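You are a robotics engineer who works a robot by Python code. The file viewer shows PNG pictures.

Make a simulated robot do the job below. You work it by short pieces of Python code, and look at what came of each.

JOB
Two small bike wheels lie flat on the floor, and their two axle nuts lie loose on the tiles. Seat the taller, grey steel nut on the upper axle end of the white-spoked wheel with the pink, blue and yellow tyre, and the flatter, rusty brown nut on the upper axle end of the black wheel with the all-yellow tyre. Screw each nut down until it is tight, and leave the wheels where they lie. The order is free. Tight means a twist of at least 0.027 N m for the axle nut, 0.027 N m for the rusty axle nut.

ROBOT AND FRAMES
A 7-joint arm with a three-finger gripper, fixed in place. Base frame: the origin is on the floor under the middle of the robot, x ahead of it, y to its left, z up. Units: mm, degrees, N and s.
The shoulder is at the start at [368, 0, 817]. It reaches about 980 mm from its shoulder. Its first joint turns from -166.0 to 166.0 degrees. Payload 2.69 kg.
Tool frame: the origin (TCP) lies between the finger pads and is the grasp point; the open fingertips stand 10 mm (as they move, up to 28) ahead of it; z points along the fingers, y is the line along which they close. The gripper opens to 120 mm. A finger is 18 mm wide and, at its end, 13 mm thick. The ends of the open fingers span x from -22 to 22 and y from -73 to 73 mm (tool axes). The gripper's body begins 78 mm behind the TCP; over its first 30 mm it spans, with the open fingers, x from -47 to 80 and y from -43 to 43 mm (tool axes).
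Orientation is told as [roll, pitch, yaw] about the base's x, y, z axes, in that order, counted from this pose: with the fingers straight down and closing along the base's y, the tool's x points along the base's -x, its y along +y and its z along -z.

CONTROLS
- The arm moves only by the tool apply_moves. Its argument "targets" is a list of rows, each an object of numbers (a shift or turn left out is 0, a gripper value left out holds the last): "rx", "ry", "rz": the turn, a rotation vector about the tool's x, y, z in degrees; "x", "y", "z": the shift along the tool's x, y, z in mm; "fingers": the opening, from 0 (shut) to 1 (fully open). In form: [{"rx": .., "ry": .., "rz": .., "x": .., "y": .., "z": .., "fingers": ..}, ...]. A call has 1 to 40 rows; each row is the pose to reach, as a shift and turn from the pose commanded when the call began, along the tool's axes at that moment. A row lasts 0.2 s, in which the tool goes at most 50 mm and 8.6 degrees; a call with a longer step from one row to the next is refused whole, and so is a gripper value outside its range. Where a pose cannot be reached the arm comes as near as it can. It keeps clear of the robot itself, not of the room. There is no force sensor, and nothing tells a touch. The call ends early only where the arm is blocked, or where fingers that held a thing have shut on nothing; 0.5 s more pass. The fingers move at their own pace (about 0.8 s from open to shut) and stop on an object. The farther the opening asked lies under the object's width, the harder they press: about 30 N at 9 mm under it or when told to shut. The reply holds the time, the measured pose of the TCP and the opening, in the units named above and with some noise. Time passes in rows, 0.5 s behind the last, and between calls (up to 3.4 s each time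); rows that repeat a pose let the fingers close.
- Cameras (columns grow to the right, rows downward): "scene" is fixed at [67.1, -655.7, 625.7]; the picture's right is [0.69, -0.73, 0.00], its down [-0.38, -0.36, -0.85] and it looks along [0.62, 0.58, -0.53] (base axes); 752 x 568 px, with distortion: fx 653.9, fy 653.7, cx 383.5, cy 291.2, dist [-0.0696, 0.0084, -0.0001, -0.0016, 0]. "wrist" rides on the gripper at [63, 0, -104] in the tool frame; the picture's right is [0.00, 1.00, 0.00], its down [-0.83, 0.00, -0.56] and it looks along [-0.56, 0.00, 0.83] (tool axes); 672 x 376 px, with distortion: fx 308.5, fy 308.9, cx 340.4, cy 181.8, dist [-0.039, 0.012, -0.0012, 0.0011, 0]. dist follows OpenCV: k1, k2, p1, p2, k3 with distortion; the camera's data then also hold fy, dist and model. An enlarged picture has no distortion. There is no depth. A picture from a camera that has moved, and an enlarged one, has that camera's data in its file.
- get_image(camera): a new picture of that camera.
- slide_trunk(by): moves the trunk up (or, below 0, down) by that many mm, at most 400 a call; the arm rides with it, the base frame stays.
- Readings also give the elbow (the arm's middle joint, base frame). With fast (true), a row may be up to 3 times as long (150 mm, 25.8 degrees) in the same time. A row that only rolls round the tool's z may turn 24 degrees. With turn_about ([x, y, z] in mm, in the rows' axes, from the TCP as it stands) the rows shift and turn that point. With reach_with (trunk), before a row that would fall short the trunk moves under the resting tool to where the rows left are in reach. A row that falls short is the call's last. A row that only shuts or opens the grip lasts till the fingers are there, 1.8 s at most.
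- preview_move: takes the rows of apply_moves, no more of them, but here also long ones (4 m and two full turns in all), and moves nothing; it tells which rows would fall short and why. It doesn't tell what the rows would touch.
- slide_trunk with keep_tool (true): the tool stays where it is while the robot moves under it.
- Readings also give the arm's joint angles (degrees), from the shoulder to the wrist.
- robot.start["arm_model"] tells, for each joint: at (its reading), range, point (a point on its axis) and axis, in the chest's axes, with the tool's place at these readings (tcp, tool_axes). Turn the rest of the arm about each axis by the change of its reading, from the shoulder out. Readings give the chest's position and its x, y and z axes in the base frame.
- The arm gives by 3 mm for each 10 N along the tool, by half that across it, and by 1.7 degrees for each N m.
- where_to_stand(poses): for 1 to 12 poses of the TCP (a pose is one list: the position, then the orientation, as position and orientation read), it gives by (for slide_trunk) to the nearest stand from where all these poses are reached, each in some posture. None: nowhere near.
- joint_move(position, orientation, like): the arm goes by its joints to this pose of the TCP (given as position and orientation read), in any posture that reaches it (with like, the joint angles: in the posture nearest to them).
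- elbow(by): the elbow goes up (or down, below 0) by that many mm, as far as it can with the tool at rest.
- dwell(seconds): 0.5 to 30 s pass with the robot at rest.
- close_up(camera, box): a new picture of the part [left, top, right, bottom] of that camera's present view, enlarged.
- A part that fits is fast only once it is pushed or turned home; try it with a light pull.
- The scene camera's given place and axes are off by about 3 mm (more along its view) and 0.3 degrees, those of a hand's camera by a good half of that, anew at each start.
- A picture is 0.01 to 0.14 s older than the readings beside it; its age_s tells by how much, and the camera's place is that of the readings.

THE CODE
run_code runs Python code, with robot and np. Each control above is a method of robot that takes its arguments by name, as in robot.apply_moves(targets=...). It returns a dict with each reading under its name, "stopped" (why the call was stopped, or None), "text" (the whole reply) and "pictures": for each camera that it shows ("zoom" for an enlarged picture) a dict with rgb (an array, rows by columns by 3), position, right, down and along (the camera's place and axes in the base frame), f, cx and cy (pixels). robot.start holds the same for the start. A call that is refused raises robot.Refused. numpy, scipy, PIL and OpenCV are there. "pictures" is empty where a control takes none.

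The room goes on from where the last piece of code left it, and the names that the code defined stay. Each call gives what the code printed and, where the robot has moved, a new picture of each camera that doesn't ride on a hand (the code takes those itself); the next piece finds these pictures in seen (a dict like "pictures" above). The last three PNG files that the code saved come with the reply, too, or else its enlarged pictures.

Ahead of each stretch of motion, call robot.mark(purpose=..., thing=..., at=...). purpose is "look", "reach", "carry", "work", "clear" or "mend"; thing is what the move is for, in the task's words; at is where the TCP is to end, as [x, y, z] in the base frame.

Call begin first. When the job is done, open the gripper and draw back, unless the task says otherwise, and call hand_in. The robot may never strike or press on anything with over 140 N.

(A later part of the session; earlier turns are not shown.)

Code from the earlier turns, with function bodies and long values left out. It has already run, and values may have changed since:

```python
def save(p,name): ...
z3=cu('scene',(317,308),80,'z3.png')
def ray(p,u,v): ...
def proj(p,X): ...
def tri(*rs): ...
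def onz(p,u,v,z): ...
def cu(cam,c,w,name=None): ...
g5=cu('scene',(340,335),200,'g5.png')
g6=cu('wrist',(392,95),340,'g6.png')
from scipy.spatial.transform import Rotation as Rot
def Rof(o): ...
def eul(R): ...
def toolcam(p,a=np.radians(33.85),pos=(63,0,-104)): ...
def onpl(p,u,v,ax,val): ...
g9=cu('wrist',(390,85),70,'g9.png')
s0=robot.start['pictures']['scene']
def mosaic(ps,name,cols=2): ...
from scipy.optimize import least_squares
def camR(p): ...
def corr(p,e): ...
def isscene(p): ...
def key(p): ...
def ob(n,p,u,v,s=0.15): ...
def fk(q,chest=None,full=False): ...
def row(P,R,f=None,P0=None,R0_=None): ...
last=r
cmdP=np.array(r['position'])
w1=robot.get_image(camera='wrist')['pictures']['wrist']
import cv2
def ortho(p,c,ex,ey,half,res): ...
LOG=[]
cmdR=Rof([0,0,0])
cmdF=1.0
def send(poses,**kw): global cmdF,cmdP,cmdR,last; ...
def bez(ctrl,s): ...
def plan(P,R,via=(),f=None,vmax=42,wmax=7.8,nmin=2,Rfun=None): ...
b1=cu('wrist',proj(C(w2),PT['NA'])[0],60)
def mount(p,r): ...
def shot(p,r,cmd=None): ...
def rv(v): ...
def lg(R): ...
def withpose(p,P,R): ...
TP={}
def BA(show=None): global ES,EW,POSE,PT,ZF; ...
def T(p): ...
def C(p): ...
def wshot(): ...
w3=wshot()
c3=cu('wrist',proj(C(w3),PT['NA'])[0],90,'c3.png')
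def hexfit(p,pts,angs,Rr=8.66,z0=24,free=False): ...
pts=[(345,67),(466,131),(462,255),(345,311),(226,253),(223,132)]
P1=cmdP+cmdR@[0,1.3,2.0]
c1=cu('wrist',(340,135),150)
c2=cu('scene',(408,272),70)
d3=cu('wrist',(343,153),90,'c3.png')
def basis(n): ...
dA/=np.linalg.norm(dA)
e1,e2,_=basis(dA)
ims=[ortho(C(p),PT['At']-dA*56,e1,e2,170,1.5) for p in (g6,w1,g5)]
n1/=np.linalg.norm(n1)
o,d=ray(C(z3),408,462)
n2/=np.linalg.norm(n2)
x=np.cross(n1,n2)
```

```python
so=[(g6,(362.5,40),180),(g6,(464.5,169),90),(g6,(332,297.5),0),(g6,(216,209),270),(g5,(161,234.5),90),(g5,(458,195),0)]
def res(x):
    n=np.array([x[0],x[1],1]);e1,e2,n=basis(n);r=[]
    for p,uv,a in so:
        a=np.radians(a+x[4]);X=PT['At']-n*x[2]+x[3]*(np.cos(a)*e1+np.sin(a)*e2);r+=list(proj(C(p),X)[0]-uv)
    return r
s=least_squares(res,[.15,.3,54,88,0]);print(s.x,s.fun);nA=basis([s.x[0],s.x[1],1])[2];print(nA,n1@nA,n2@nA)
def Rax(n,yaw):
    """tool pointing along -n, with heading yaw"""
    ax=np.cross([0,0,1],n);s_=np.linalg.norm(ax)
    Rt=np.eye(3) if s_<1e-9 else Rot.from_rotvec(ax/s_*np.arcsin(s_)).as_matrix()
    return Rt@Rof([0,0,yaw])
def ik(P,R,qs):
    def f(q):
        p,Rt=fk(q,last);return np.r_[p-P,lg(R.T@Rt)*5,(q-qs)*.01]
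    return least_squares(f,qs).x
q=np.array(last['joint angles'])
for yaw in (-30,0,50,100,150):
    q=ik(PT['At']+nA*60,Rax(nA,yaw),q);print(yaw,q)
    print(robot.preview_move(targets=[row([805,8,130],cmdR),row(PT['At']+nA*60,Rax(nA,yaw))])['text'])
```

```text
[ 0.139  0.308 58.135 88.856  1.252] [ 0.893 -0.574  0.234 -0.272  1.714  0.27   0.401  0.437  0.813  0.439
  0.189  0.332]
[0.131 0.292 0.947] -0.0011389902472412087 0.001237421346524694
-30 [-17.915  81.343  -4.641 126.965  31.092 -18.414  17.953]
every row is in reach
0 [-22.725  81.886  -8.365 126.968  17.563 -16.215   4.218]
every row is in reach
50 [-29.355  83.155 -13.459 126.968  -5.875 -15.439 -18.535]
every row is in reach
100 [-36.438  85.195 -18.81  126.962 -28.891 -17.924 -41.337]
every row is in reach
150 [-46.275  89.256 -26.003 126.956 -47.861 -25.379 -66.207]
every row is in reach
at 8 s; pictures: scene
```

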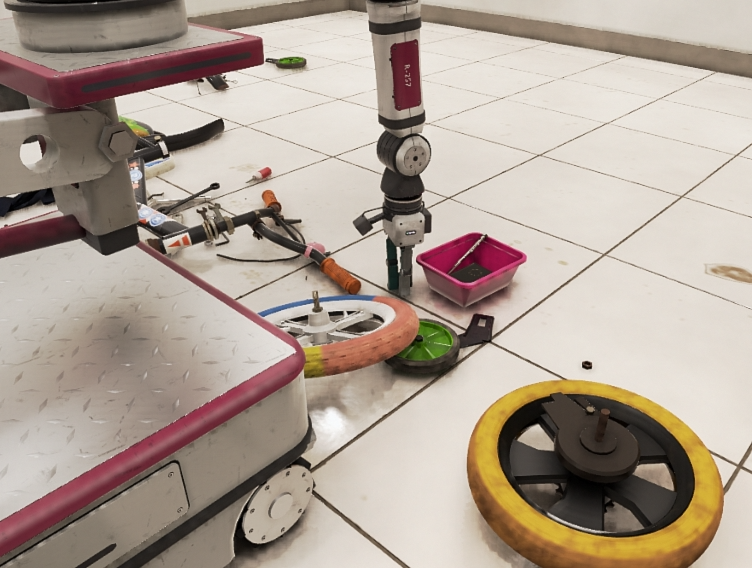

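```python
nb=np.array([-4.7,-0.1,28.9])
Rh=Rax(nA,230);Ph=PT['At']+nA*30-Rh@nb
P0=cmdP.copy();lift=[(P0+[-1*k,0.6*k,z],cmdR,None) for k,z in [(1,10),(3,32),(7,60),(14,88)]]
ctrl=[lift[-1][0],lift[-1][0]+[-40,10,110],Ph+nA*50,Ph]
n=34;t=np.arange(1,n+1)/n;a=.07
s=np.where(t<a,t*t/(2*a*(1-a)),np.where(t>1-a,1-(1-t)**2/(2*a*(1-a)),(t-a/2)/(1-a)))
path=lift+[(bez(ctrl,1-(1-tt)**1.6),Rax(basis(np.array([0,0,1])*(1-ss)+nA*ss)[2],-30+260*ss),None) for tt,ss in zip(t,s)]
pv=robot.preview_move(targets=[row(*p) for p in path])['text'];print(pv,Ph)
if pv.startswith('every'):
    robot.mark(purpose='carry',thing='grey steel axle nut',at=[float(x) for x in PT['At']-Rh@nb])
    r=send(path);print(r['text'])
    w5=wshot();save(w5,'w5.png')
    e1_=cu('wrist',(343,135),130,'c3.png');e2_=cu('scene',proj(C(s0),PT['At']+nA*18)[0],70,'c2.png')
```

```text
every row is in reach [596.483 -11.231 175.581]
t 16.3 cmd [596.483 -11.231 175.581] [   5.249  -17.94  -130.829] | meas [595.7, -11.6, 175.7] [5.4, -18.0, -130.9] w 15.4 q [-64.3, 100.4, -37.9, 126.5, -59.5, -44.0, -121.2]  
time_s: 16.3
position: [595.7, -11.6, 175.7]
orientation: [5.4, -18.0, -130.9]
width: 15.4
joint angles: [-64.3, 100.4, -37.9, 126.5, -59.5, -44.0, -121.2]
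elbow: [553.4, 334.8, 604.9]
joints allow a turn about the tool's z of: [360.0, -60.0]
trunk travel left (down, up): [0.0, 586.0]
chest position: [367.5, 0.8, 702.7]
chest axes: [[1.0, 0.0, -0.0012], [0.0, 1.0, -0.0007], [0.0012, 0.0007, 1.0]]
at 16 s; pictures: scene, w5.png, c3.png, c2.png
```

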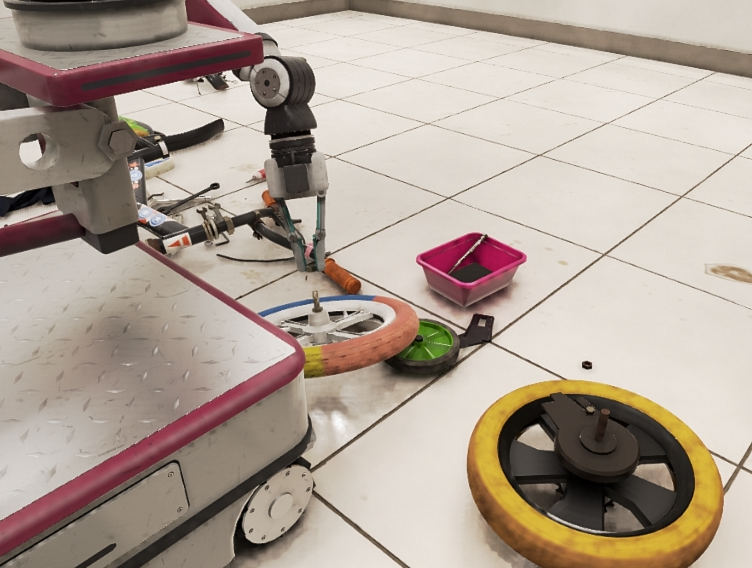

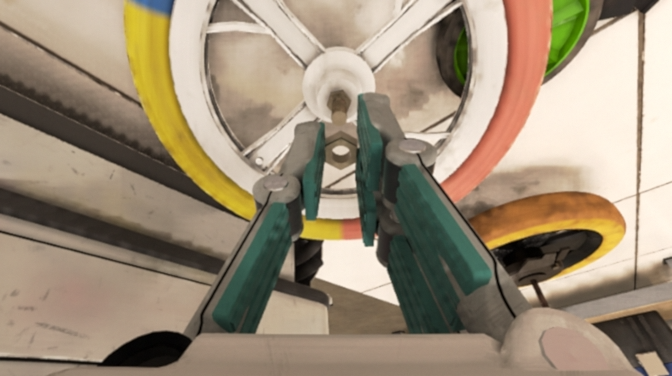

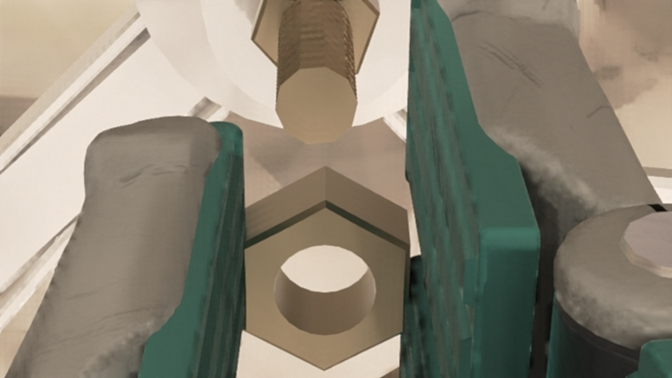

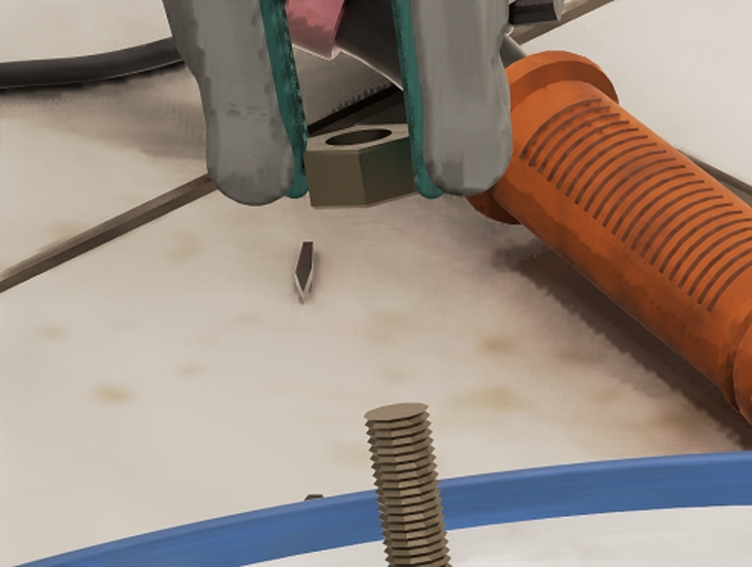

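```python
ob('At',e1_,316.7,105);ob('At',e2_,396,412)
ob('nh',e1_,324.7,289.7);ob('nh',e2_,358.5,137)
BA(['At','nh','Bt','NB','Ab'])
print(hexfit(T(e1_),[(326,200),(410,244),(405,332),(324,371)],[0,60,120,180]))
y1=cu('wrist',(545,250),180);y2=cu('wrist',(540,295),50);y3=cu('wrist',(340,90),100);y4=cu('wrist',(340,100),330);mosaic([y1,y2,y3,y4],'y1.png')
P_,R_=POSE[key(w5)];print('axis in tool',R_.T@nA)
```

```text
cost 33.235802269883756 101
ES [ 2.001  0.522 -3.359 -0.276 -0.004  0.022] [1.312 0.902 1.73  0.048 0.073 0.083]
EW [-0.037 -0.793  0.311 -0.054 -0.009  0.021] [0.322 0.37  0.611 0.095 0.087 0.099]
floor 0.7218583871087936 0.7366588173085786
pose [596.238 -11.895 176.157] [   5.392  -18.011 -130.822]
Ab [581.963 -38.503  97.154] [0.633 0.602 0.968] tool [-3.596 -1.355 84.49 ]
At [585.925 -31.304 120.752] [0.343 0.352 0.535] tool [-3.248 -0.712 59.513]
Bt [ 599.795 -478.756  156.539] [0.755 0.845 0.608] tool [-327.703  294.573  155.544]
NB [ 849.766 -349.594    6.842] [0.817 0.677 0.703] tool [-33.062 393.047 226.728]
nh [590.702 -21.446 157.996] [0.383 0.412 0.526] tool [-4.7    0.107 20.727]
(array([-5.01 ,  0.065, 21.578,  0.641]), np.float64(1.561171084890134))
axis in tool [-0.001  0.003 -1.   ]
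at 16 s; pictures: y1.png
```

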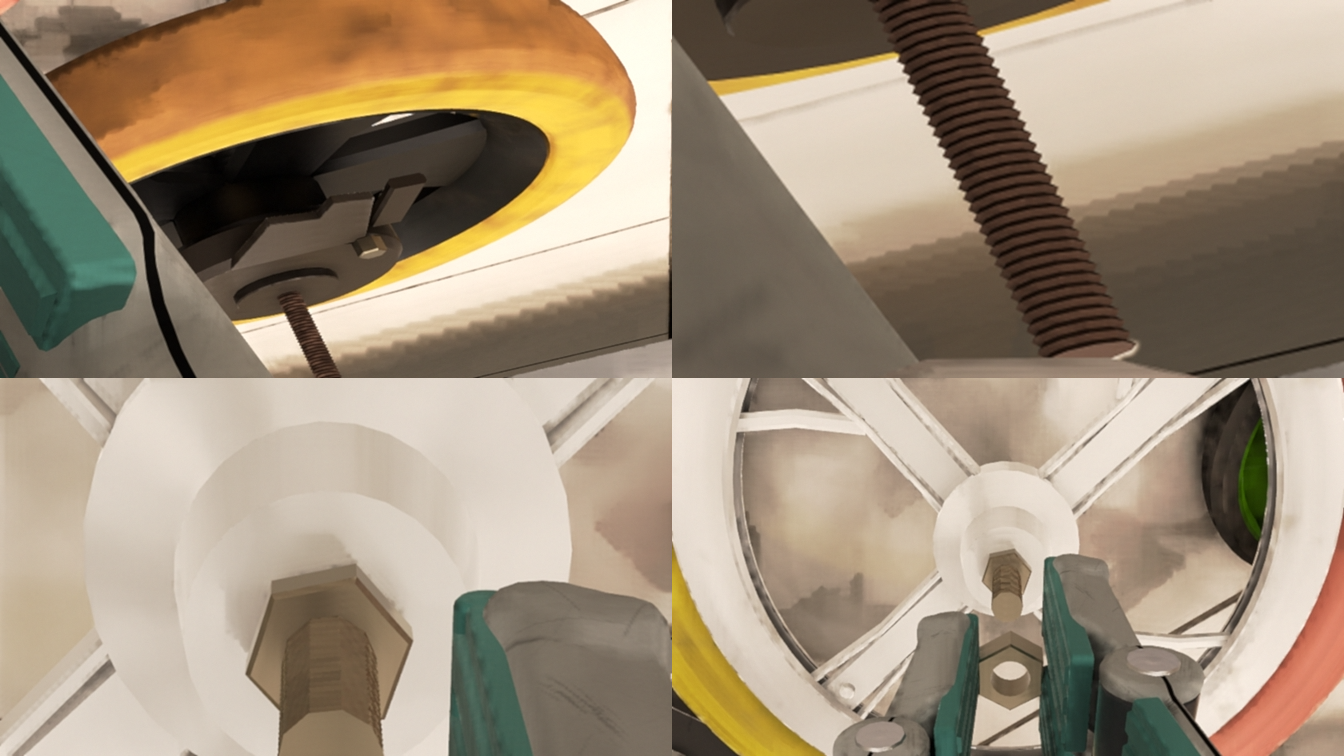

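```python
r=send(plan(cmdP+cmdR@[1.45,-0.8,28.7],cmdR,vmax=12))
w6=wshot()
f1=cu('wrist',(341,135),120);f2=cu('scene',proj(C(s0),PT['At'])[0],45);mosaic([f1,f2],'c1.png')
f3=cu('wrist',(340,100),330,'c2.png')
```

```text
t 17.6 cmd [592.999 -18.061 147.874] [   5.249  -17.94  -130.829] | meas [593.1, -18.4, 150.9] [5.5, -18.0, -131.0] w 15.4 q [-63.5, 103.8, -36.2, 123.3, -56.9, -43.4, -121.6]
at 18 s; pictures: scene, c1.png, c2.png
```

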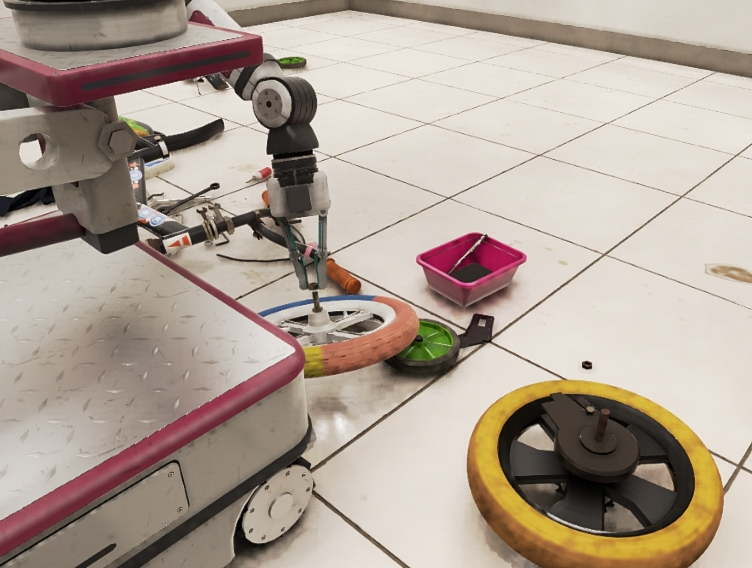

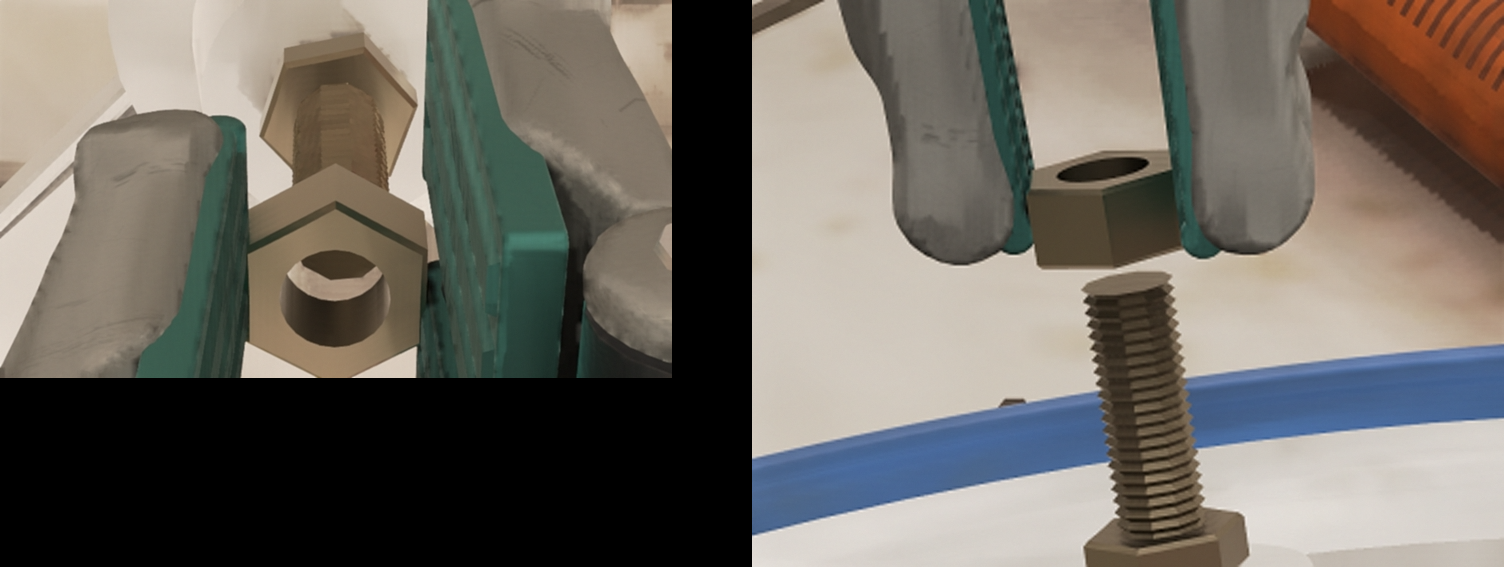

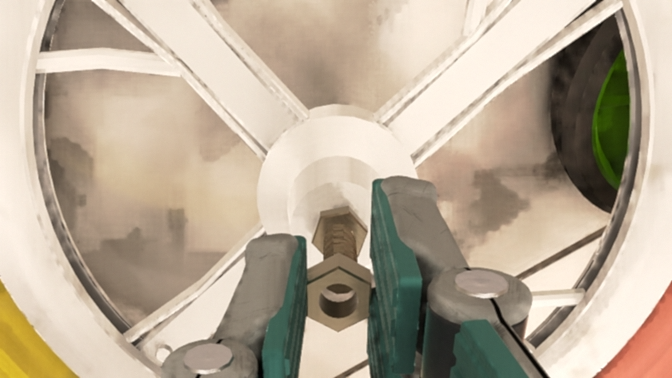

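```python
for n,a,b in [('j0',(412,262),(417,104)),('j1',(246,296),(260,137)),('j2',(357,201),(364,47)),('j3',(271,217),(284,61))]:
    ob(n,y3,*a,.2);ob(n,f1,*b,.2)
ob('j1',f2,1085-752,548,.2);ob('j0',f2,1245-752,517,.2)
ob('jt',e1_,314,144,.2);ob('jt',f1,337,279,.2);ob('jt',f2,1125-752,295,.2)
TP['nh6']=(key(w6),np.array([-4.7,.107,20.73]),np.array([.1,.1,.15]));ob('nh6',f1,335,298.5);ob('nh6',f2,351,169)
BA(['At','nh6','j0','j1','j2','j3','jt'])
print(fk(last['joint angles'],last)[0],fk(LOG[-2][2]['joint angles'],LOG[-2][2])[0])
```

```text
cost 39.65368769996773 122
ES [ 2.029  0.421 -3.08  -0.277 -0.     0.032] [1.276 0.829 1.66  0.048 0.072 0.079]
EW [-0.095 -0.804  0.382 -0.049  0.     0.021] [0.237 0.273 0.518 0.093 0.085 0.096]
floor 0.7930000049393369 0.6817014476410755
pose [592.656 -18.086 150.226] [   5.427  -17.979 -130.952]
At [585.987 -31.463 120.929] [0.29  0.298 0.399] tool [-4.725  0.656 32.542]
j0 [589.415 -42.737  97.026] [0.32  0.356 0.457] tool [-3.308  8.257 58.046]
j1 [575.29  -35.214  96.834] [0.334 0.359 0.457] tool [-6.65  -7.395 57.851]
j2 [587.709 -37.323  91.594] [1.164 1.872 2.817] tool [ 1.194  3.039 61.819]
j3 [580.159 -33.918  90.395] [1.304 1.81  2.842] tool [-0.696 -5.036 62.935]
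jt [582.931 -34.483 122.331] [0.326 0.358 0.437] tool [-9.232  0.33  32.5  ]
nh6 [587.096 -27.626 132.061] [0.306 0.321 0.386] tool [-4.713  0.093 20.729]
[592.374 -18.586 151.243] [596.136 -11.732 177.781]
at 18 s; pictures: none, as the robot has not moved
```

```python
r=send(plan(cmdP+cmdR@[0,0.45,5.2],cmdR,vmax=12))
def look(c,name='c1.png',ws=45):
    global lw,lf1,lf2
    lw=wshot();lf1=cu('wrist',(341,140),130);lf2=cu('scene',proj(C(s0),c)[0],ws);mosaic([lf1,lf2],name)
AT=PT['At'].copy()
look(AT)
```

```text
t 18.4 cmd [592.663 -19.862 142.987] [   5.249  -17.94  -130.829] | meas [592.6, -19.4, 144.5] [5.5, -18.0, -131.0] w 15.4 q [-63.3, 104.5, -35.9, 122.4, -56.7, -43.2, -121.5]
at 18 s; pictures: scene, c1.png
```

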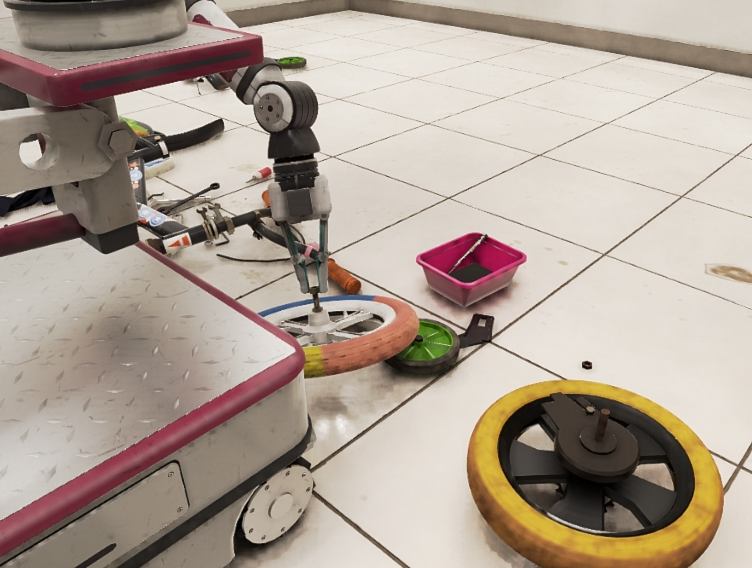

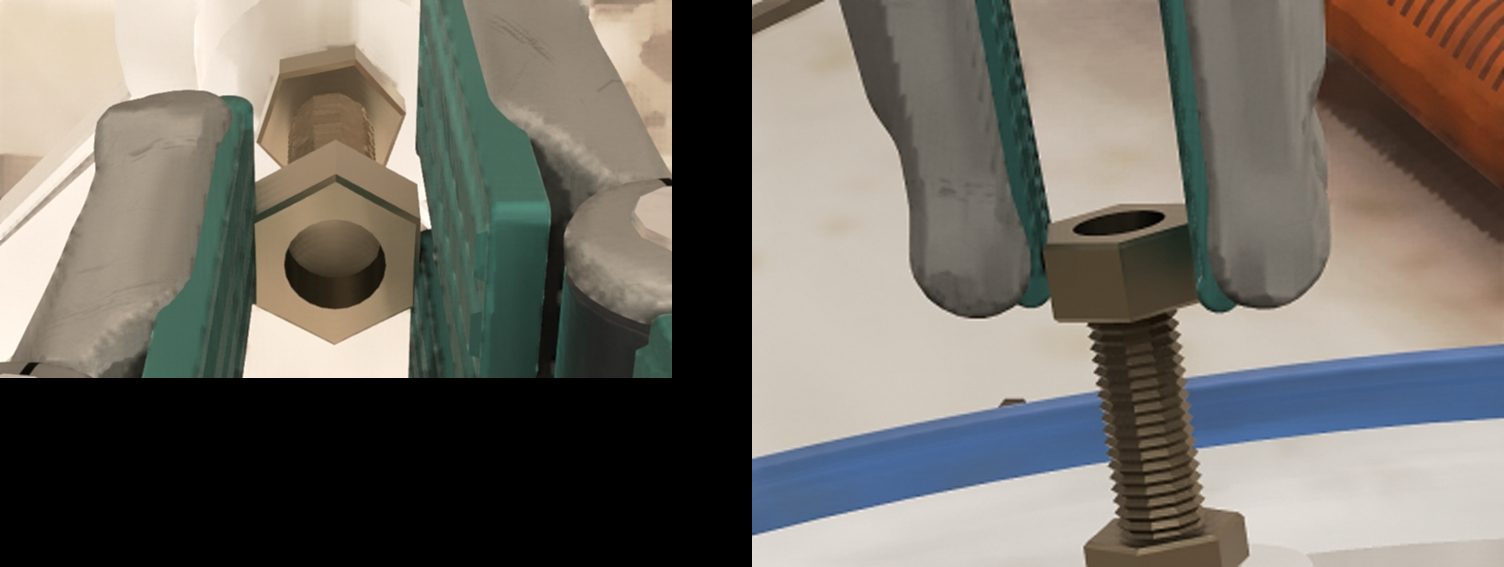

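```python
def sendrows(rows,about=None):
    global cmdP,cmdR,cmdF,last
    kw={} if about is None else dict(turn_about=[float(a) for a in about])
    rows=[{k:float(v) for k,v in r.items()} for r in rows]
    r=robot.apply_moves(targets=rows,**kw);last=r
    e=rows[-1];ab=np.zeros(3) if about is None else np.array(about,float)
    Rn=cmdR@rv([e.get('rx',0),e.get('ry',0),e.get('rz',0)])
    cmdP=cmdP+cmdR@(ab+[e.get('x',0),e.get('y',0),e.get('z',0)])-Rn@ab;cmdR=Rn
    LOG.append((cmdP.copy(),cmdR.copy(),{k:v for k,v in r.items() if k!='pictures'}))
    print('t',r['time_s'],'cmd',cmdP,'err tool',cmdR.T@(np.array(r['position'])-cmdP),'rot',lg(cmdR.T@Rof(r['orientation'])),'w',r['width'],'q',r['joint angles'],r.get("joints allow a turn about the tool's z of"),r['stopped'] or '')
    return r
def ramp(total,step):
    n=int(np.ceil(abs(total)/step))+1
    w=np.ones(n);w[0]=w[-1]=.5
    return np.cumsum(w)/w.sum()
np.set_printoptions(precision=2,suppress=True)
robot.mark(purpose='work',thing='grey steel axle nut',at=[float(x) for x in cmdP-nA*3])
try:
    r=sendrows([dict(rz=360*s,z=min(1.5,15*s)+1.25*s) for s in ramp(360,12)],about=[-4.7,0.1,25])
    look(AT)
except robot.Refused as e: print('refused',e)
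```

```text
t 25.3 cmd [592.3  -20.67 140.38] err tool [-0.27  1.68  0.96] rot [ 0.   -0.07  0.16] w 15.4 q [15.0, 90.5, 18.5, 122.3, 56.9, -45.8, 69.6] [140.0, -360.0]
at 25 s; pictures: scene, c1.png
```

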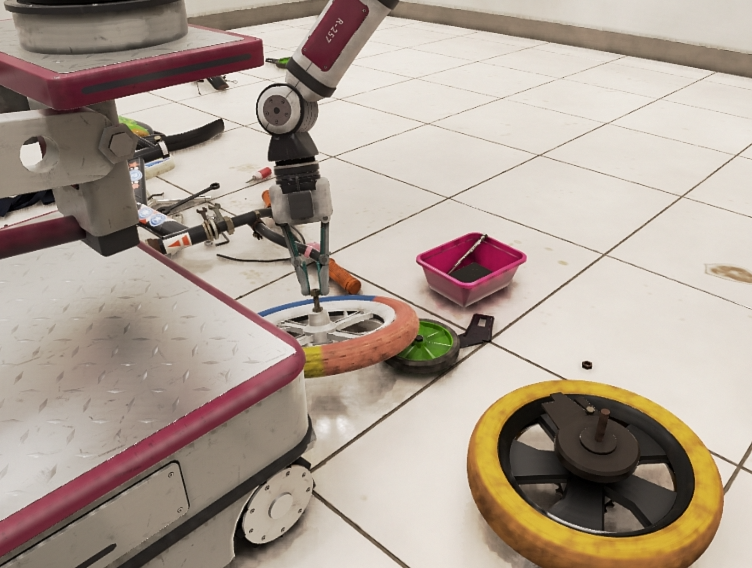

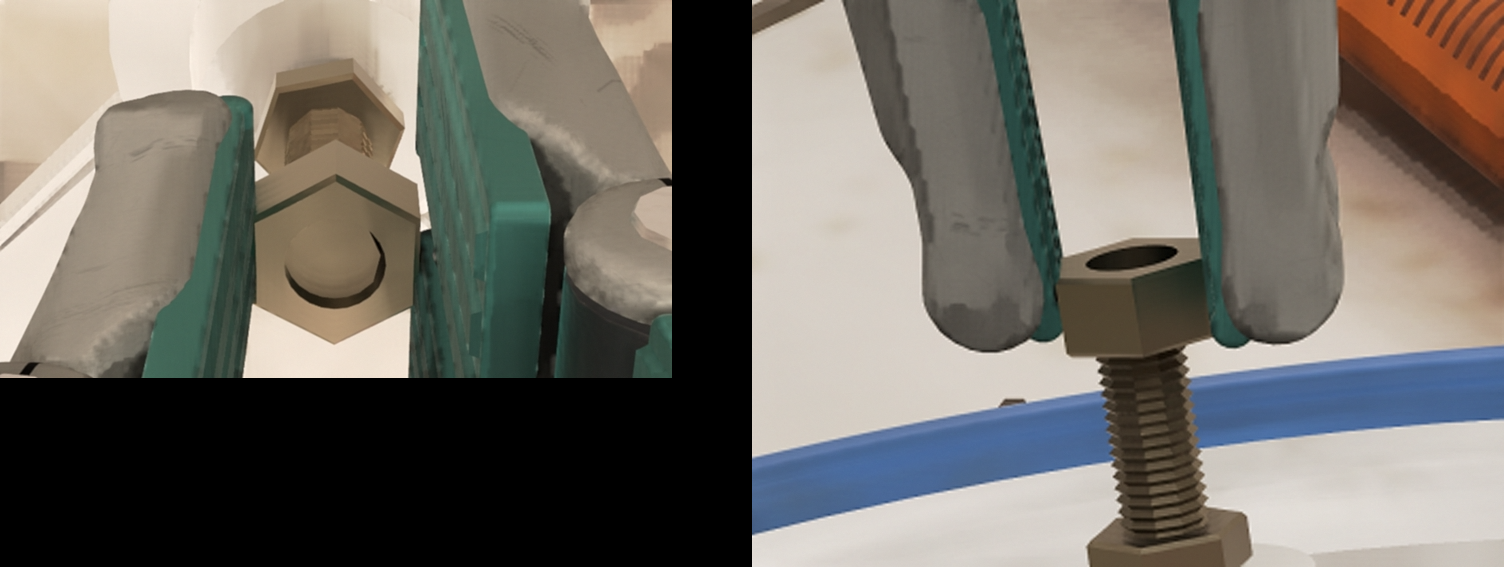

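```python
robot.mark(purpose='work',thing='grey steel axle nut',at=[float(x) for x in cmdP-nA*4])
r=sendrows([dict(y=-.6,z=2),dict(y=-.6,z=4)])
look(AT-nA*10)
```

```text
t 25.8 cmd [591.31 -21.45 136.54] err tool [-1.05  1.9  -2.08] rot [-0.03 -0.07  0.06] w 15.4 q [15.0, 90.9, 18.3, 122.0, 56.7, -45.7, 69.6] [140.0, -360.0]
at 26 s; pictures: scene, c1.png
```

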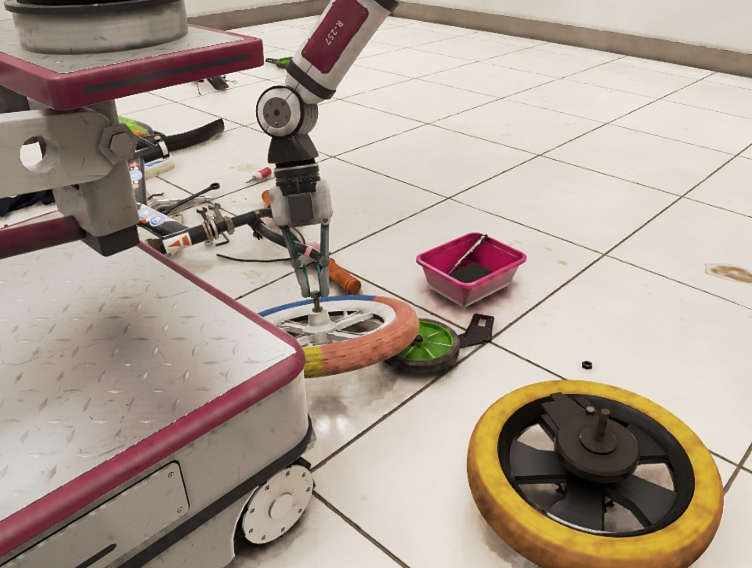

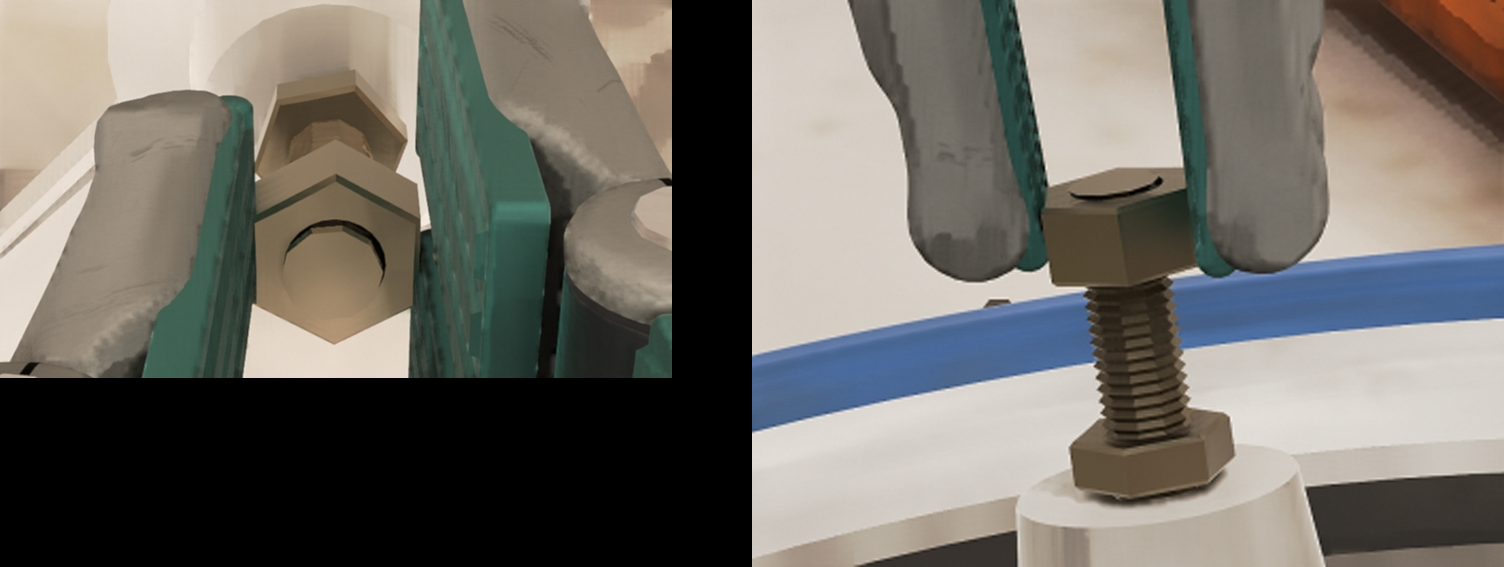

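```python
robot.mark(purpose='work',thing='grey steel axle nut',at=[float(x) for x in cmdP-nA*6])
r=sendrows([dict(y=-.1,z=3),dict(y=-.2,z=6)])
look(AT-nA*10);print(lf2['f'])
```

```text
t 26.5 cmd [590.37 -23.08 130.84] err tool [ 0.24  0.6  -1.67] rot [-0.03 -0.07  0.06] w 15.4 q [15.0, 91.6, 18.1, 121.4, 56.2, -45.7, 69.8] [140.0, -360.0] 
9744.6
at 27 s; pictures: scene, c1.png
```

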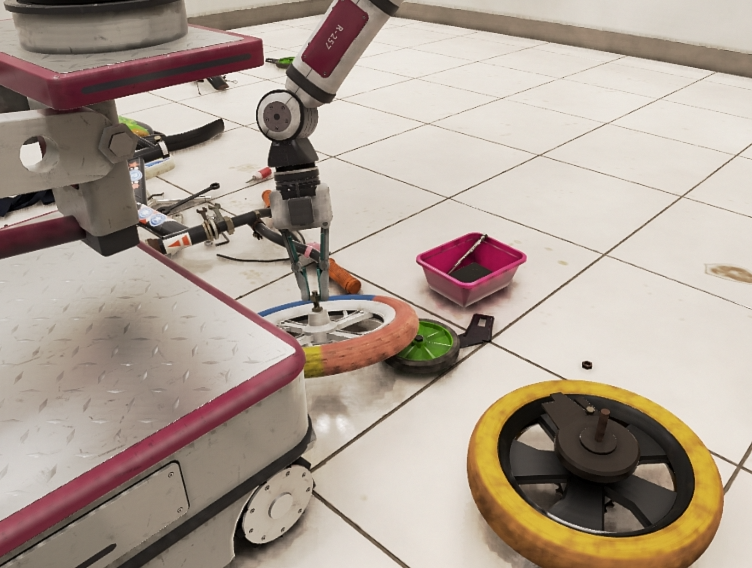

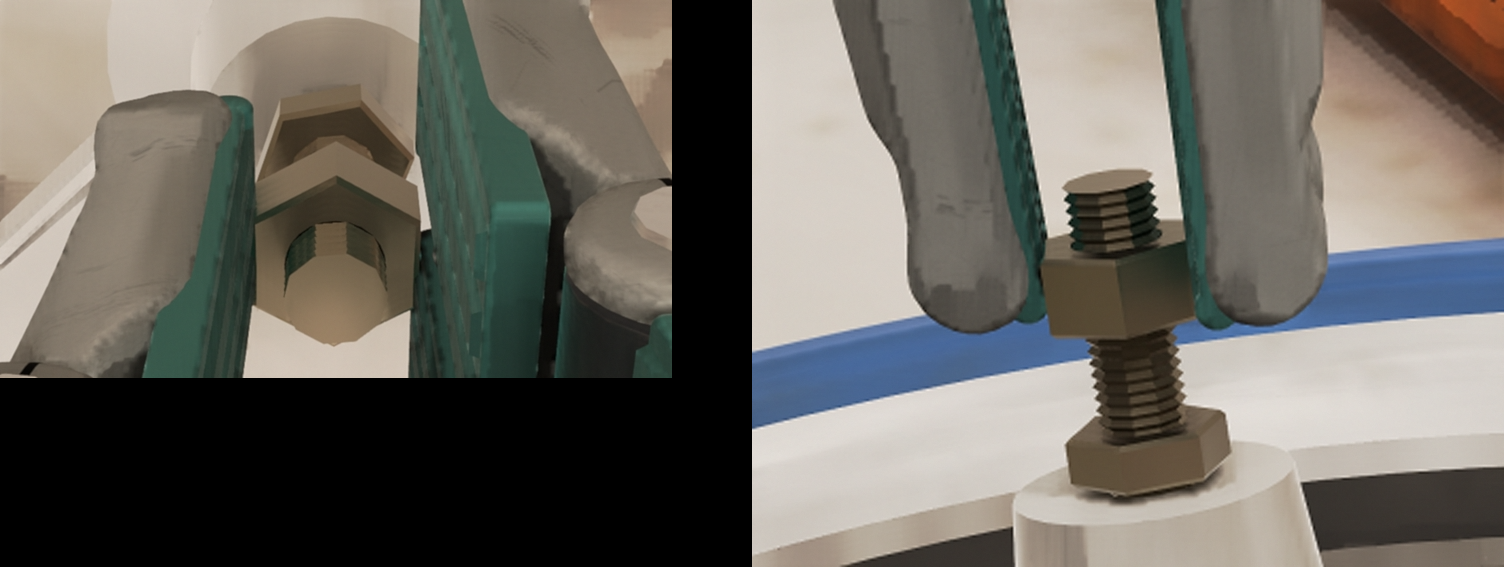

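```python
robot.mark(purpose='work',thing='grey steel axle nut',at=[float(x) for x in cmdP-nA*6])
r=sendrows([dict(y=.2,z=3),dict(y=.4,z=6)])
look(AT-nA*10)
```

```text
t 27.4 cmd [589.89 -25.08 125.19] err tool [-0.05 -0.35 -6.15] rot [ 0.01 -0.25 -0.15] w 15.4 q [14.8, 91.8, 18.0, 121.0, 56.5, -45.6, 69.6] [140.0, -360.0]
at 27 s; pictures: scene, c1.png
```

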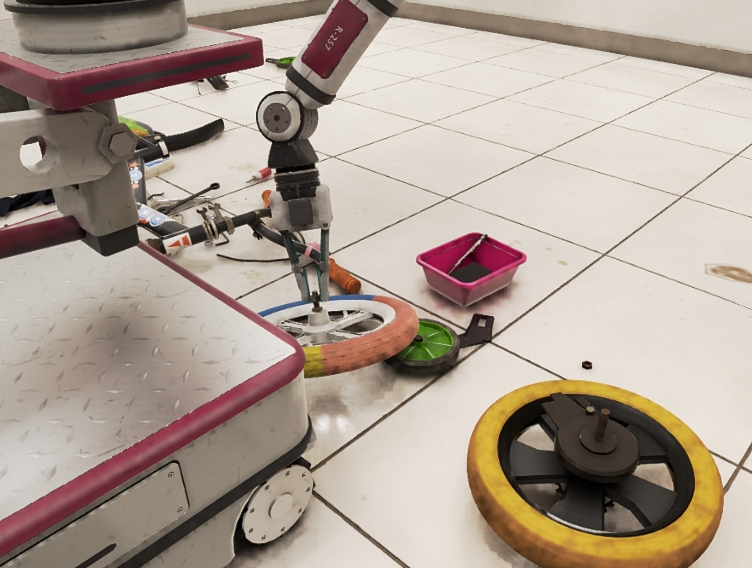

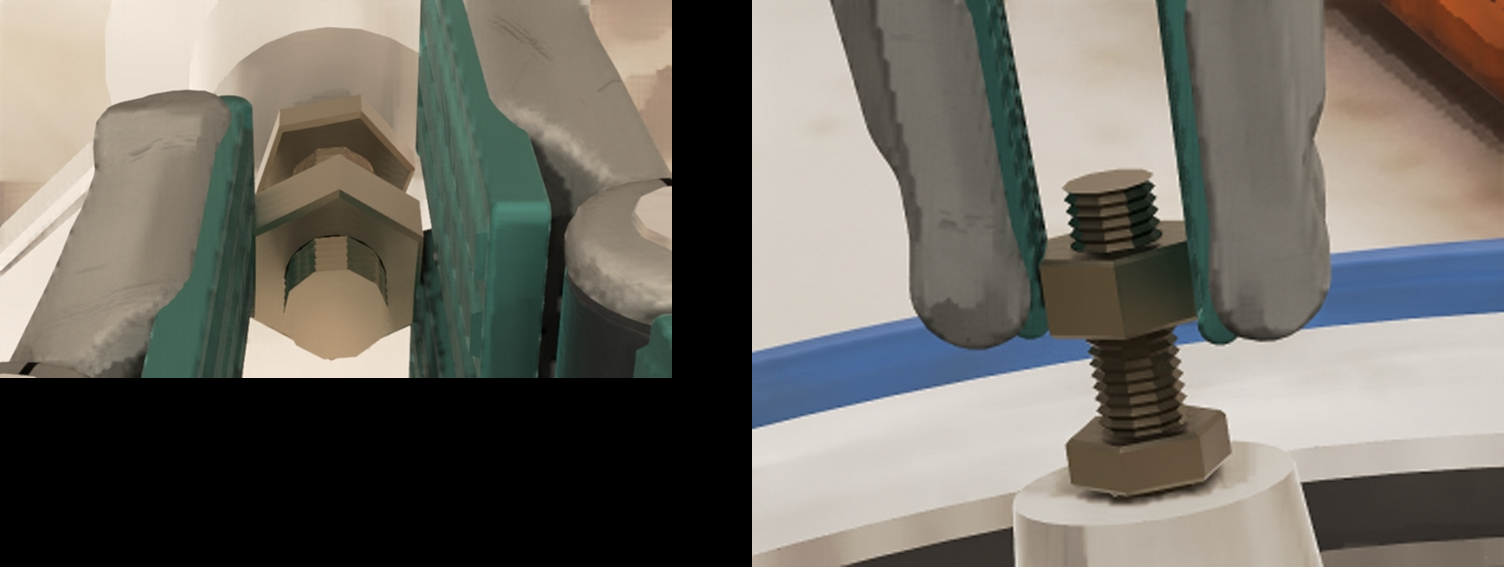

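```python
hx,_=hexfit(T(lf1),[(340,190),(423,236),(416,323),(250,317),(256,229)],[0,60,120,240,300],Rr=8.64);print(hx,_)
ref_s=lf2
robot.mark(purpose='work',thing='grey steel axle nut',at=[float(x) for x in cmdP+nA*3])
nc=np.array([hx[0],hx[1],24])
r=sendrows([dict(rz=120*s,z=-3.3*min(1,6*s)+.4*s) for s in ramp(120,15)],about=nc)
look(AT-nA*10)
```

```text
[-6.06  0.19 20.81  2.76] 2.827528193915441
Traceback (most recent call last):
  File "code33", line 5, in <module>
    r=sendrows([dict(rz=120*s,z=-3.3*min(1,6*s)+.4*s) for s in ramp(120,15)],about=nc)
  File "code29", line 5, in sendrows
    r=robot.apply_moves(targets=rows,**kw);last=r
Refused: row 2 steps farther than a row can; nothing moved
at 27 s; pictures: scene
```

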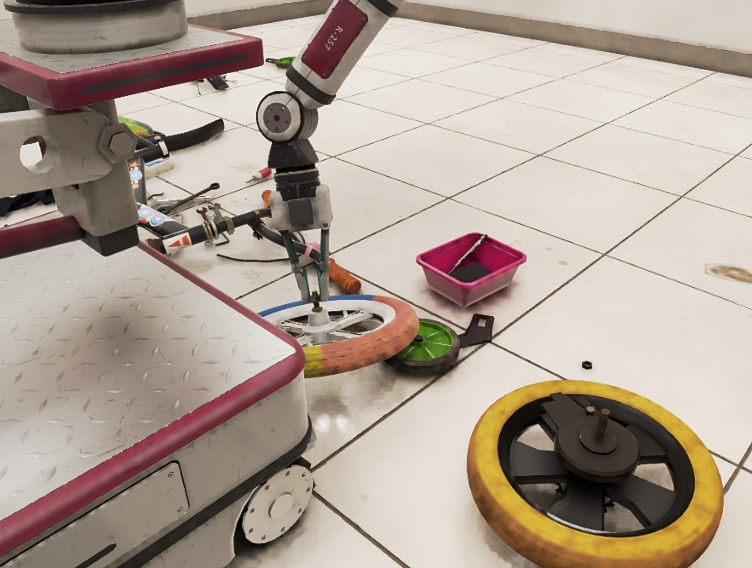

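```python
nc=np.array([-5.4,0.15,24])
r=sendrows([dict(z=-3.3)]+[dict(rz=120*s,z=-3.3+.4*s) for s in ramp(120,12)],about=nc)
look(AT-nA*10)
```

```text
t 30.1 cmd [589.1  -33.06 130.82] err tool [ 0.38 -0.14 -3.3 ] rot [ 0.02 -0.2  -0.3 ] w 15.4 q [45.9, 106.6, 35.6, 121.4, 51.0, -74.8, 164.3] [20.0, -360.0]
at 30 s; pictures: scene, c1.png
```

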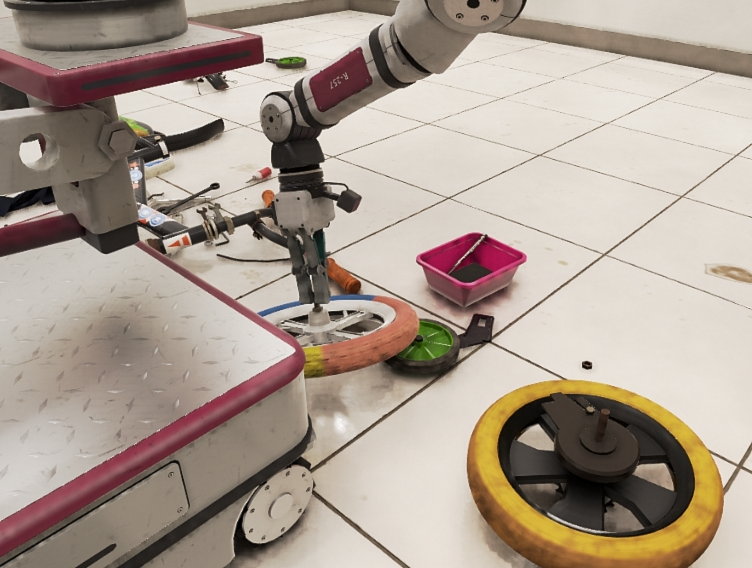

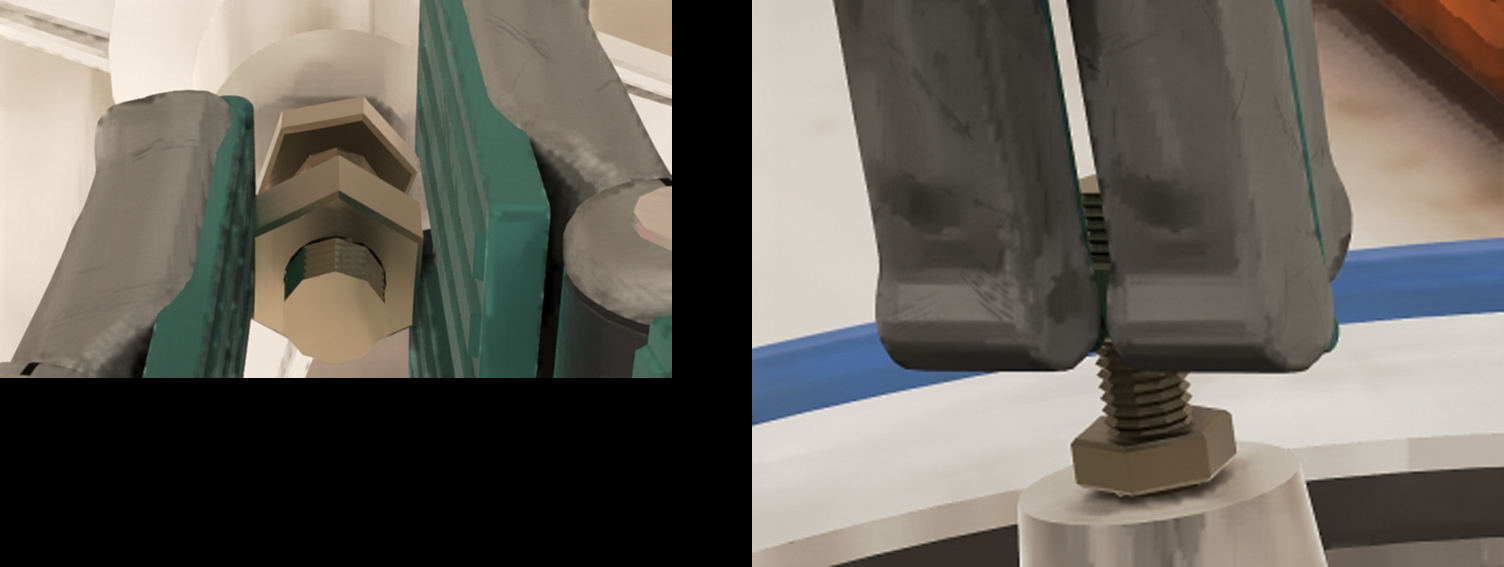

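```python
robot.mark(purpose='work',thing='grey steel axle nut',at=[float(x) for x in cmdP+nA*3])
OP=27/120
nc=np.array([-3.5,0.1,24])
r=sendrows([dict(fingers=OP),dict(x=-1.9,z=-3.0,rz=-6)]+[dict(x=-1.9,z=-3.0,rz=-6-472*s) for s in ramp(472,23.7)],about=nc)
look(AT-nA*10)
```

```text
Traceback (most recent call last):
  File "code35", line 4, in <module>
    r=sendrows([dict(fingers=OP),dict(x=-1.9,z=-3.0,rz=-6)]+[dict(x=-1.9,z=-3.0,rz=-6-472*s) for s in ramp(472,23.7)],about=nc)
  File "code29", line 5, in sendrows
    r=robot.apply_moves(targets=rows,**kw);last=r
Refused: -419.0 is not a number from -400 to 400
at 30 s; pictures: none, as the robot has not moved
```

```python
wrap=lambda a:(a+180)%360-180
r=sendrows([dict(fingers=OP),dict(x=-1.9,z=-3.0,rz=-6)]+[dict(x=-1.9,z=-3.0,rz=wrap(-6-472*s)) for s in ramp(472,23.7)],about=nc)
look(AT-nA*10)
```

```text
t 35.4 cmd [589.67 -24.82 131.37] err tool [-1.47  1.84 -0.85] rot [ 0.05  0.06 -0.11] w 27.3 q [-63.3, 106.7, -35.8, 121.2, -55.2, -44.3, -120.2] [360.0, -50.0]
at 35 s; pictures: scene, c1.png
```

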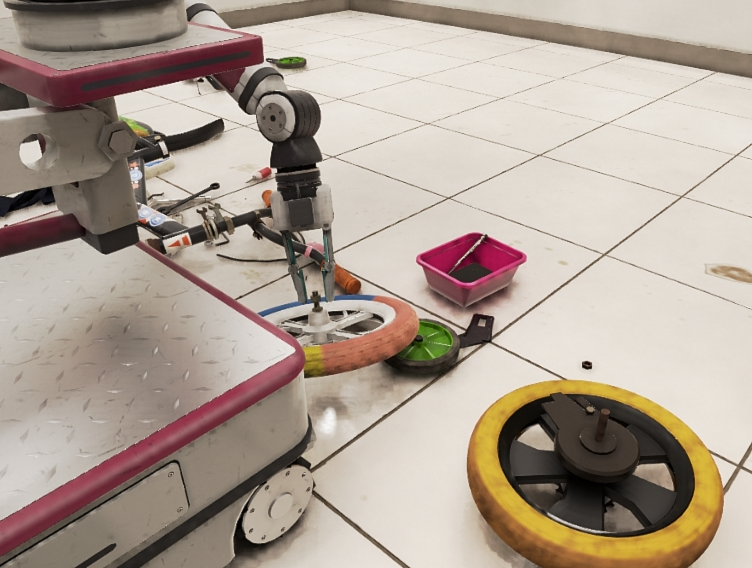

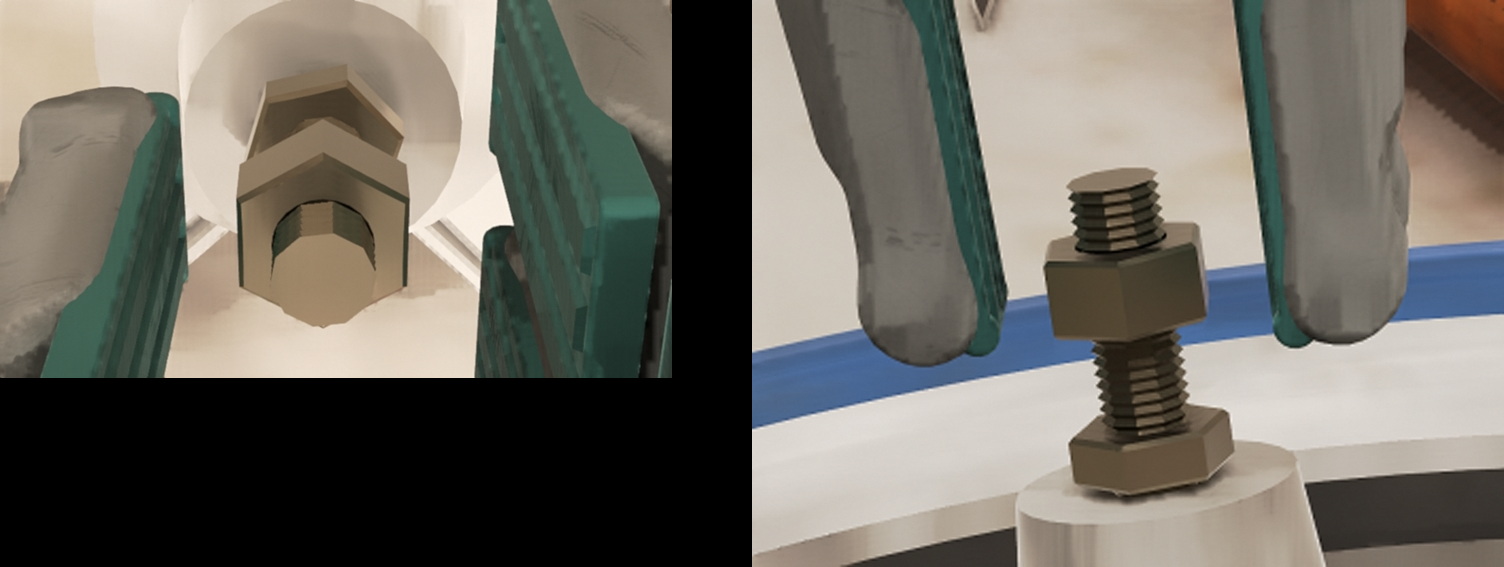

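```python
print(hexfit(T(lf1),[(324,153),(409,197),(406,287),(239,286),(238,196)],[0,60,120,240,300],Rr=8.6))
print(onpl(T(lf1),324,153,2,19.6)-[8.6,0,0])
GR=9/120
def stroke(fw=360,back=360,feed=1.2,pre=(0,0,0),post=(0,0,0),prer=0,step=20):
    pre=np.array(pre,float);post=np.array(post,float)
    def R_(p,a,**k): return dict(x=p[0],y=p[1],z=p[2],rz=wrap(a),**k)
    rows=[]
    if np.any(pre) or prer: rows.append(R_(pre,prer))
    rows.append(R_(pre,prer,fingers=GR))
    fd=np.array([0,0,feed*fw/360])
    rows+=[R_(pre+fd*s,prer+fw*s) for s in ramp(fw,step)]
    if back:
        rows.append(R_(pre+fd,prer+fw,fingers=OP))
        rows+=[R_(pre+fd+post*s,prer+fw-back*s) for s in ramp(back,23.8)]
    return sendrows(rows,about=nc)
robot.mark(purpose='work',thing='grey steel axle nut',at=[float(x) for x in cmdP-nA*9])
r=stroke(pre=(0,-.8,-.8))
look(AT-nA*10)
```

```text
(array([-2.29, -0.96, 20.28,  0.57]), np.float64(1.8652422980183019))
[-2.05 -0.84 19.6 ]
t 44.2 cmd [589.01 -24.41 130.91] err tool [-1.78  0.34  0.09] rot [ 0.05  0.06 -0.11] w 26.3 q [-63.1, 106.3, -35.7, 121.5, -55.3, -44.0, -120.3] [360.0, -50.0]
at 44 s; pictures: scene, c1.png
```

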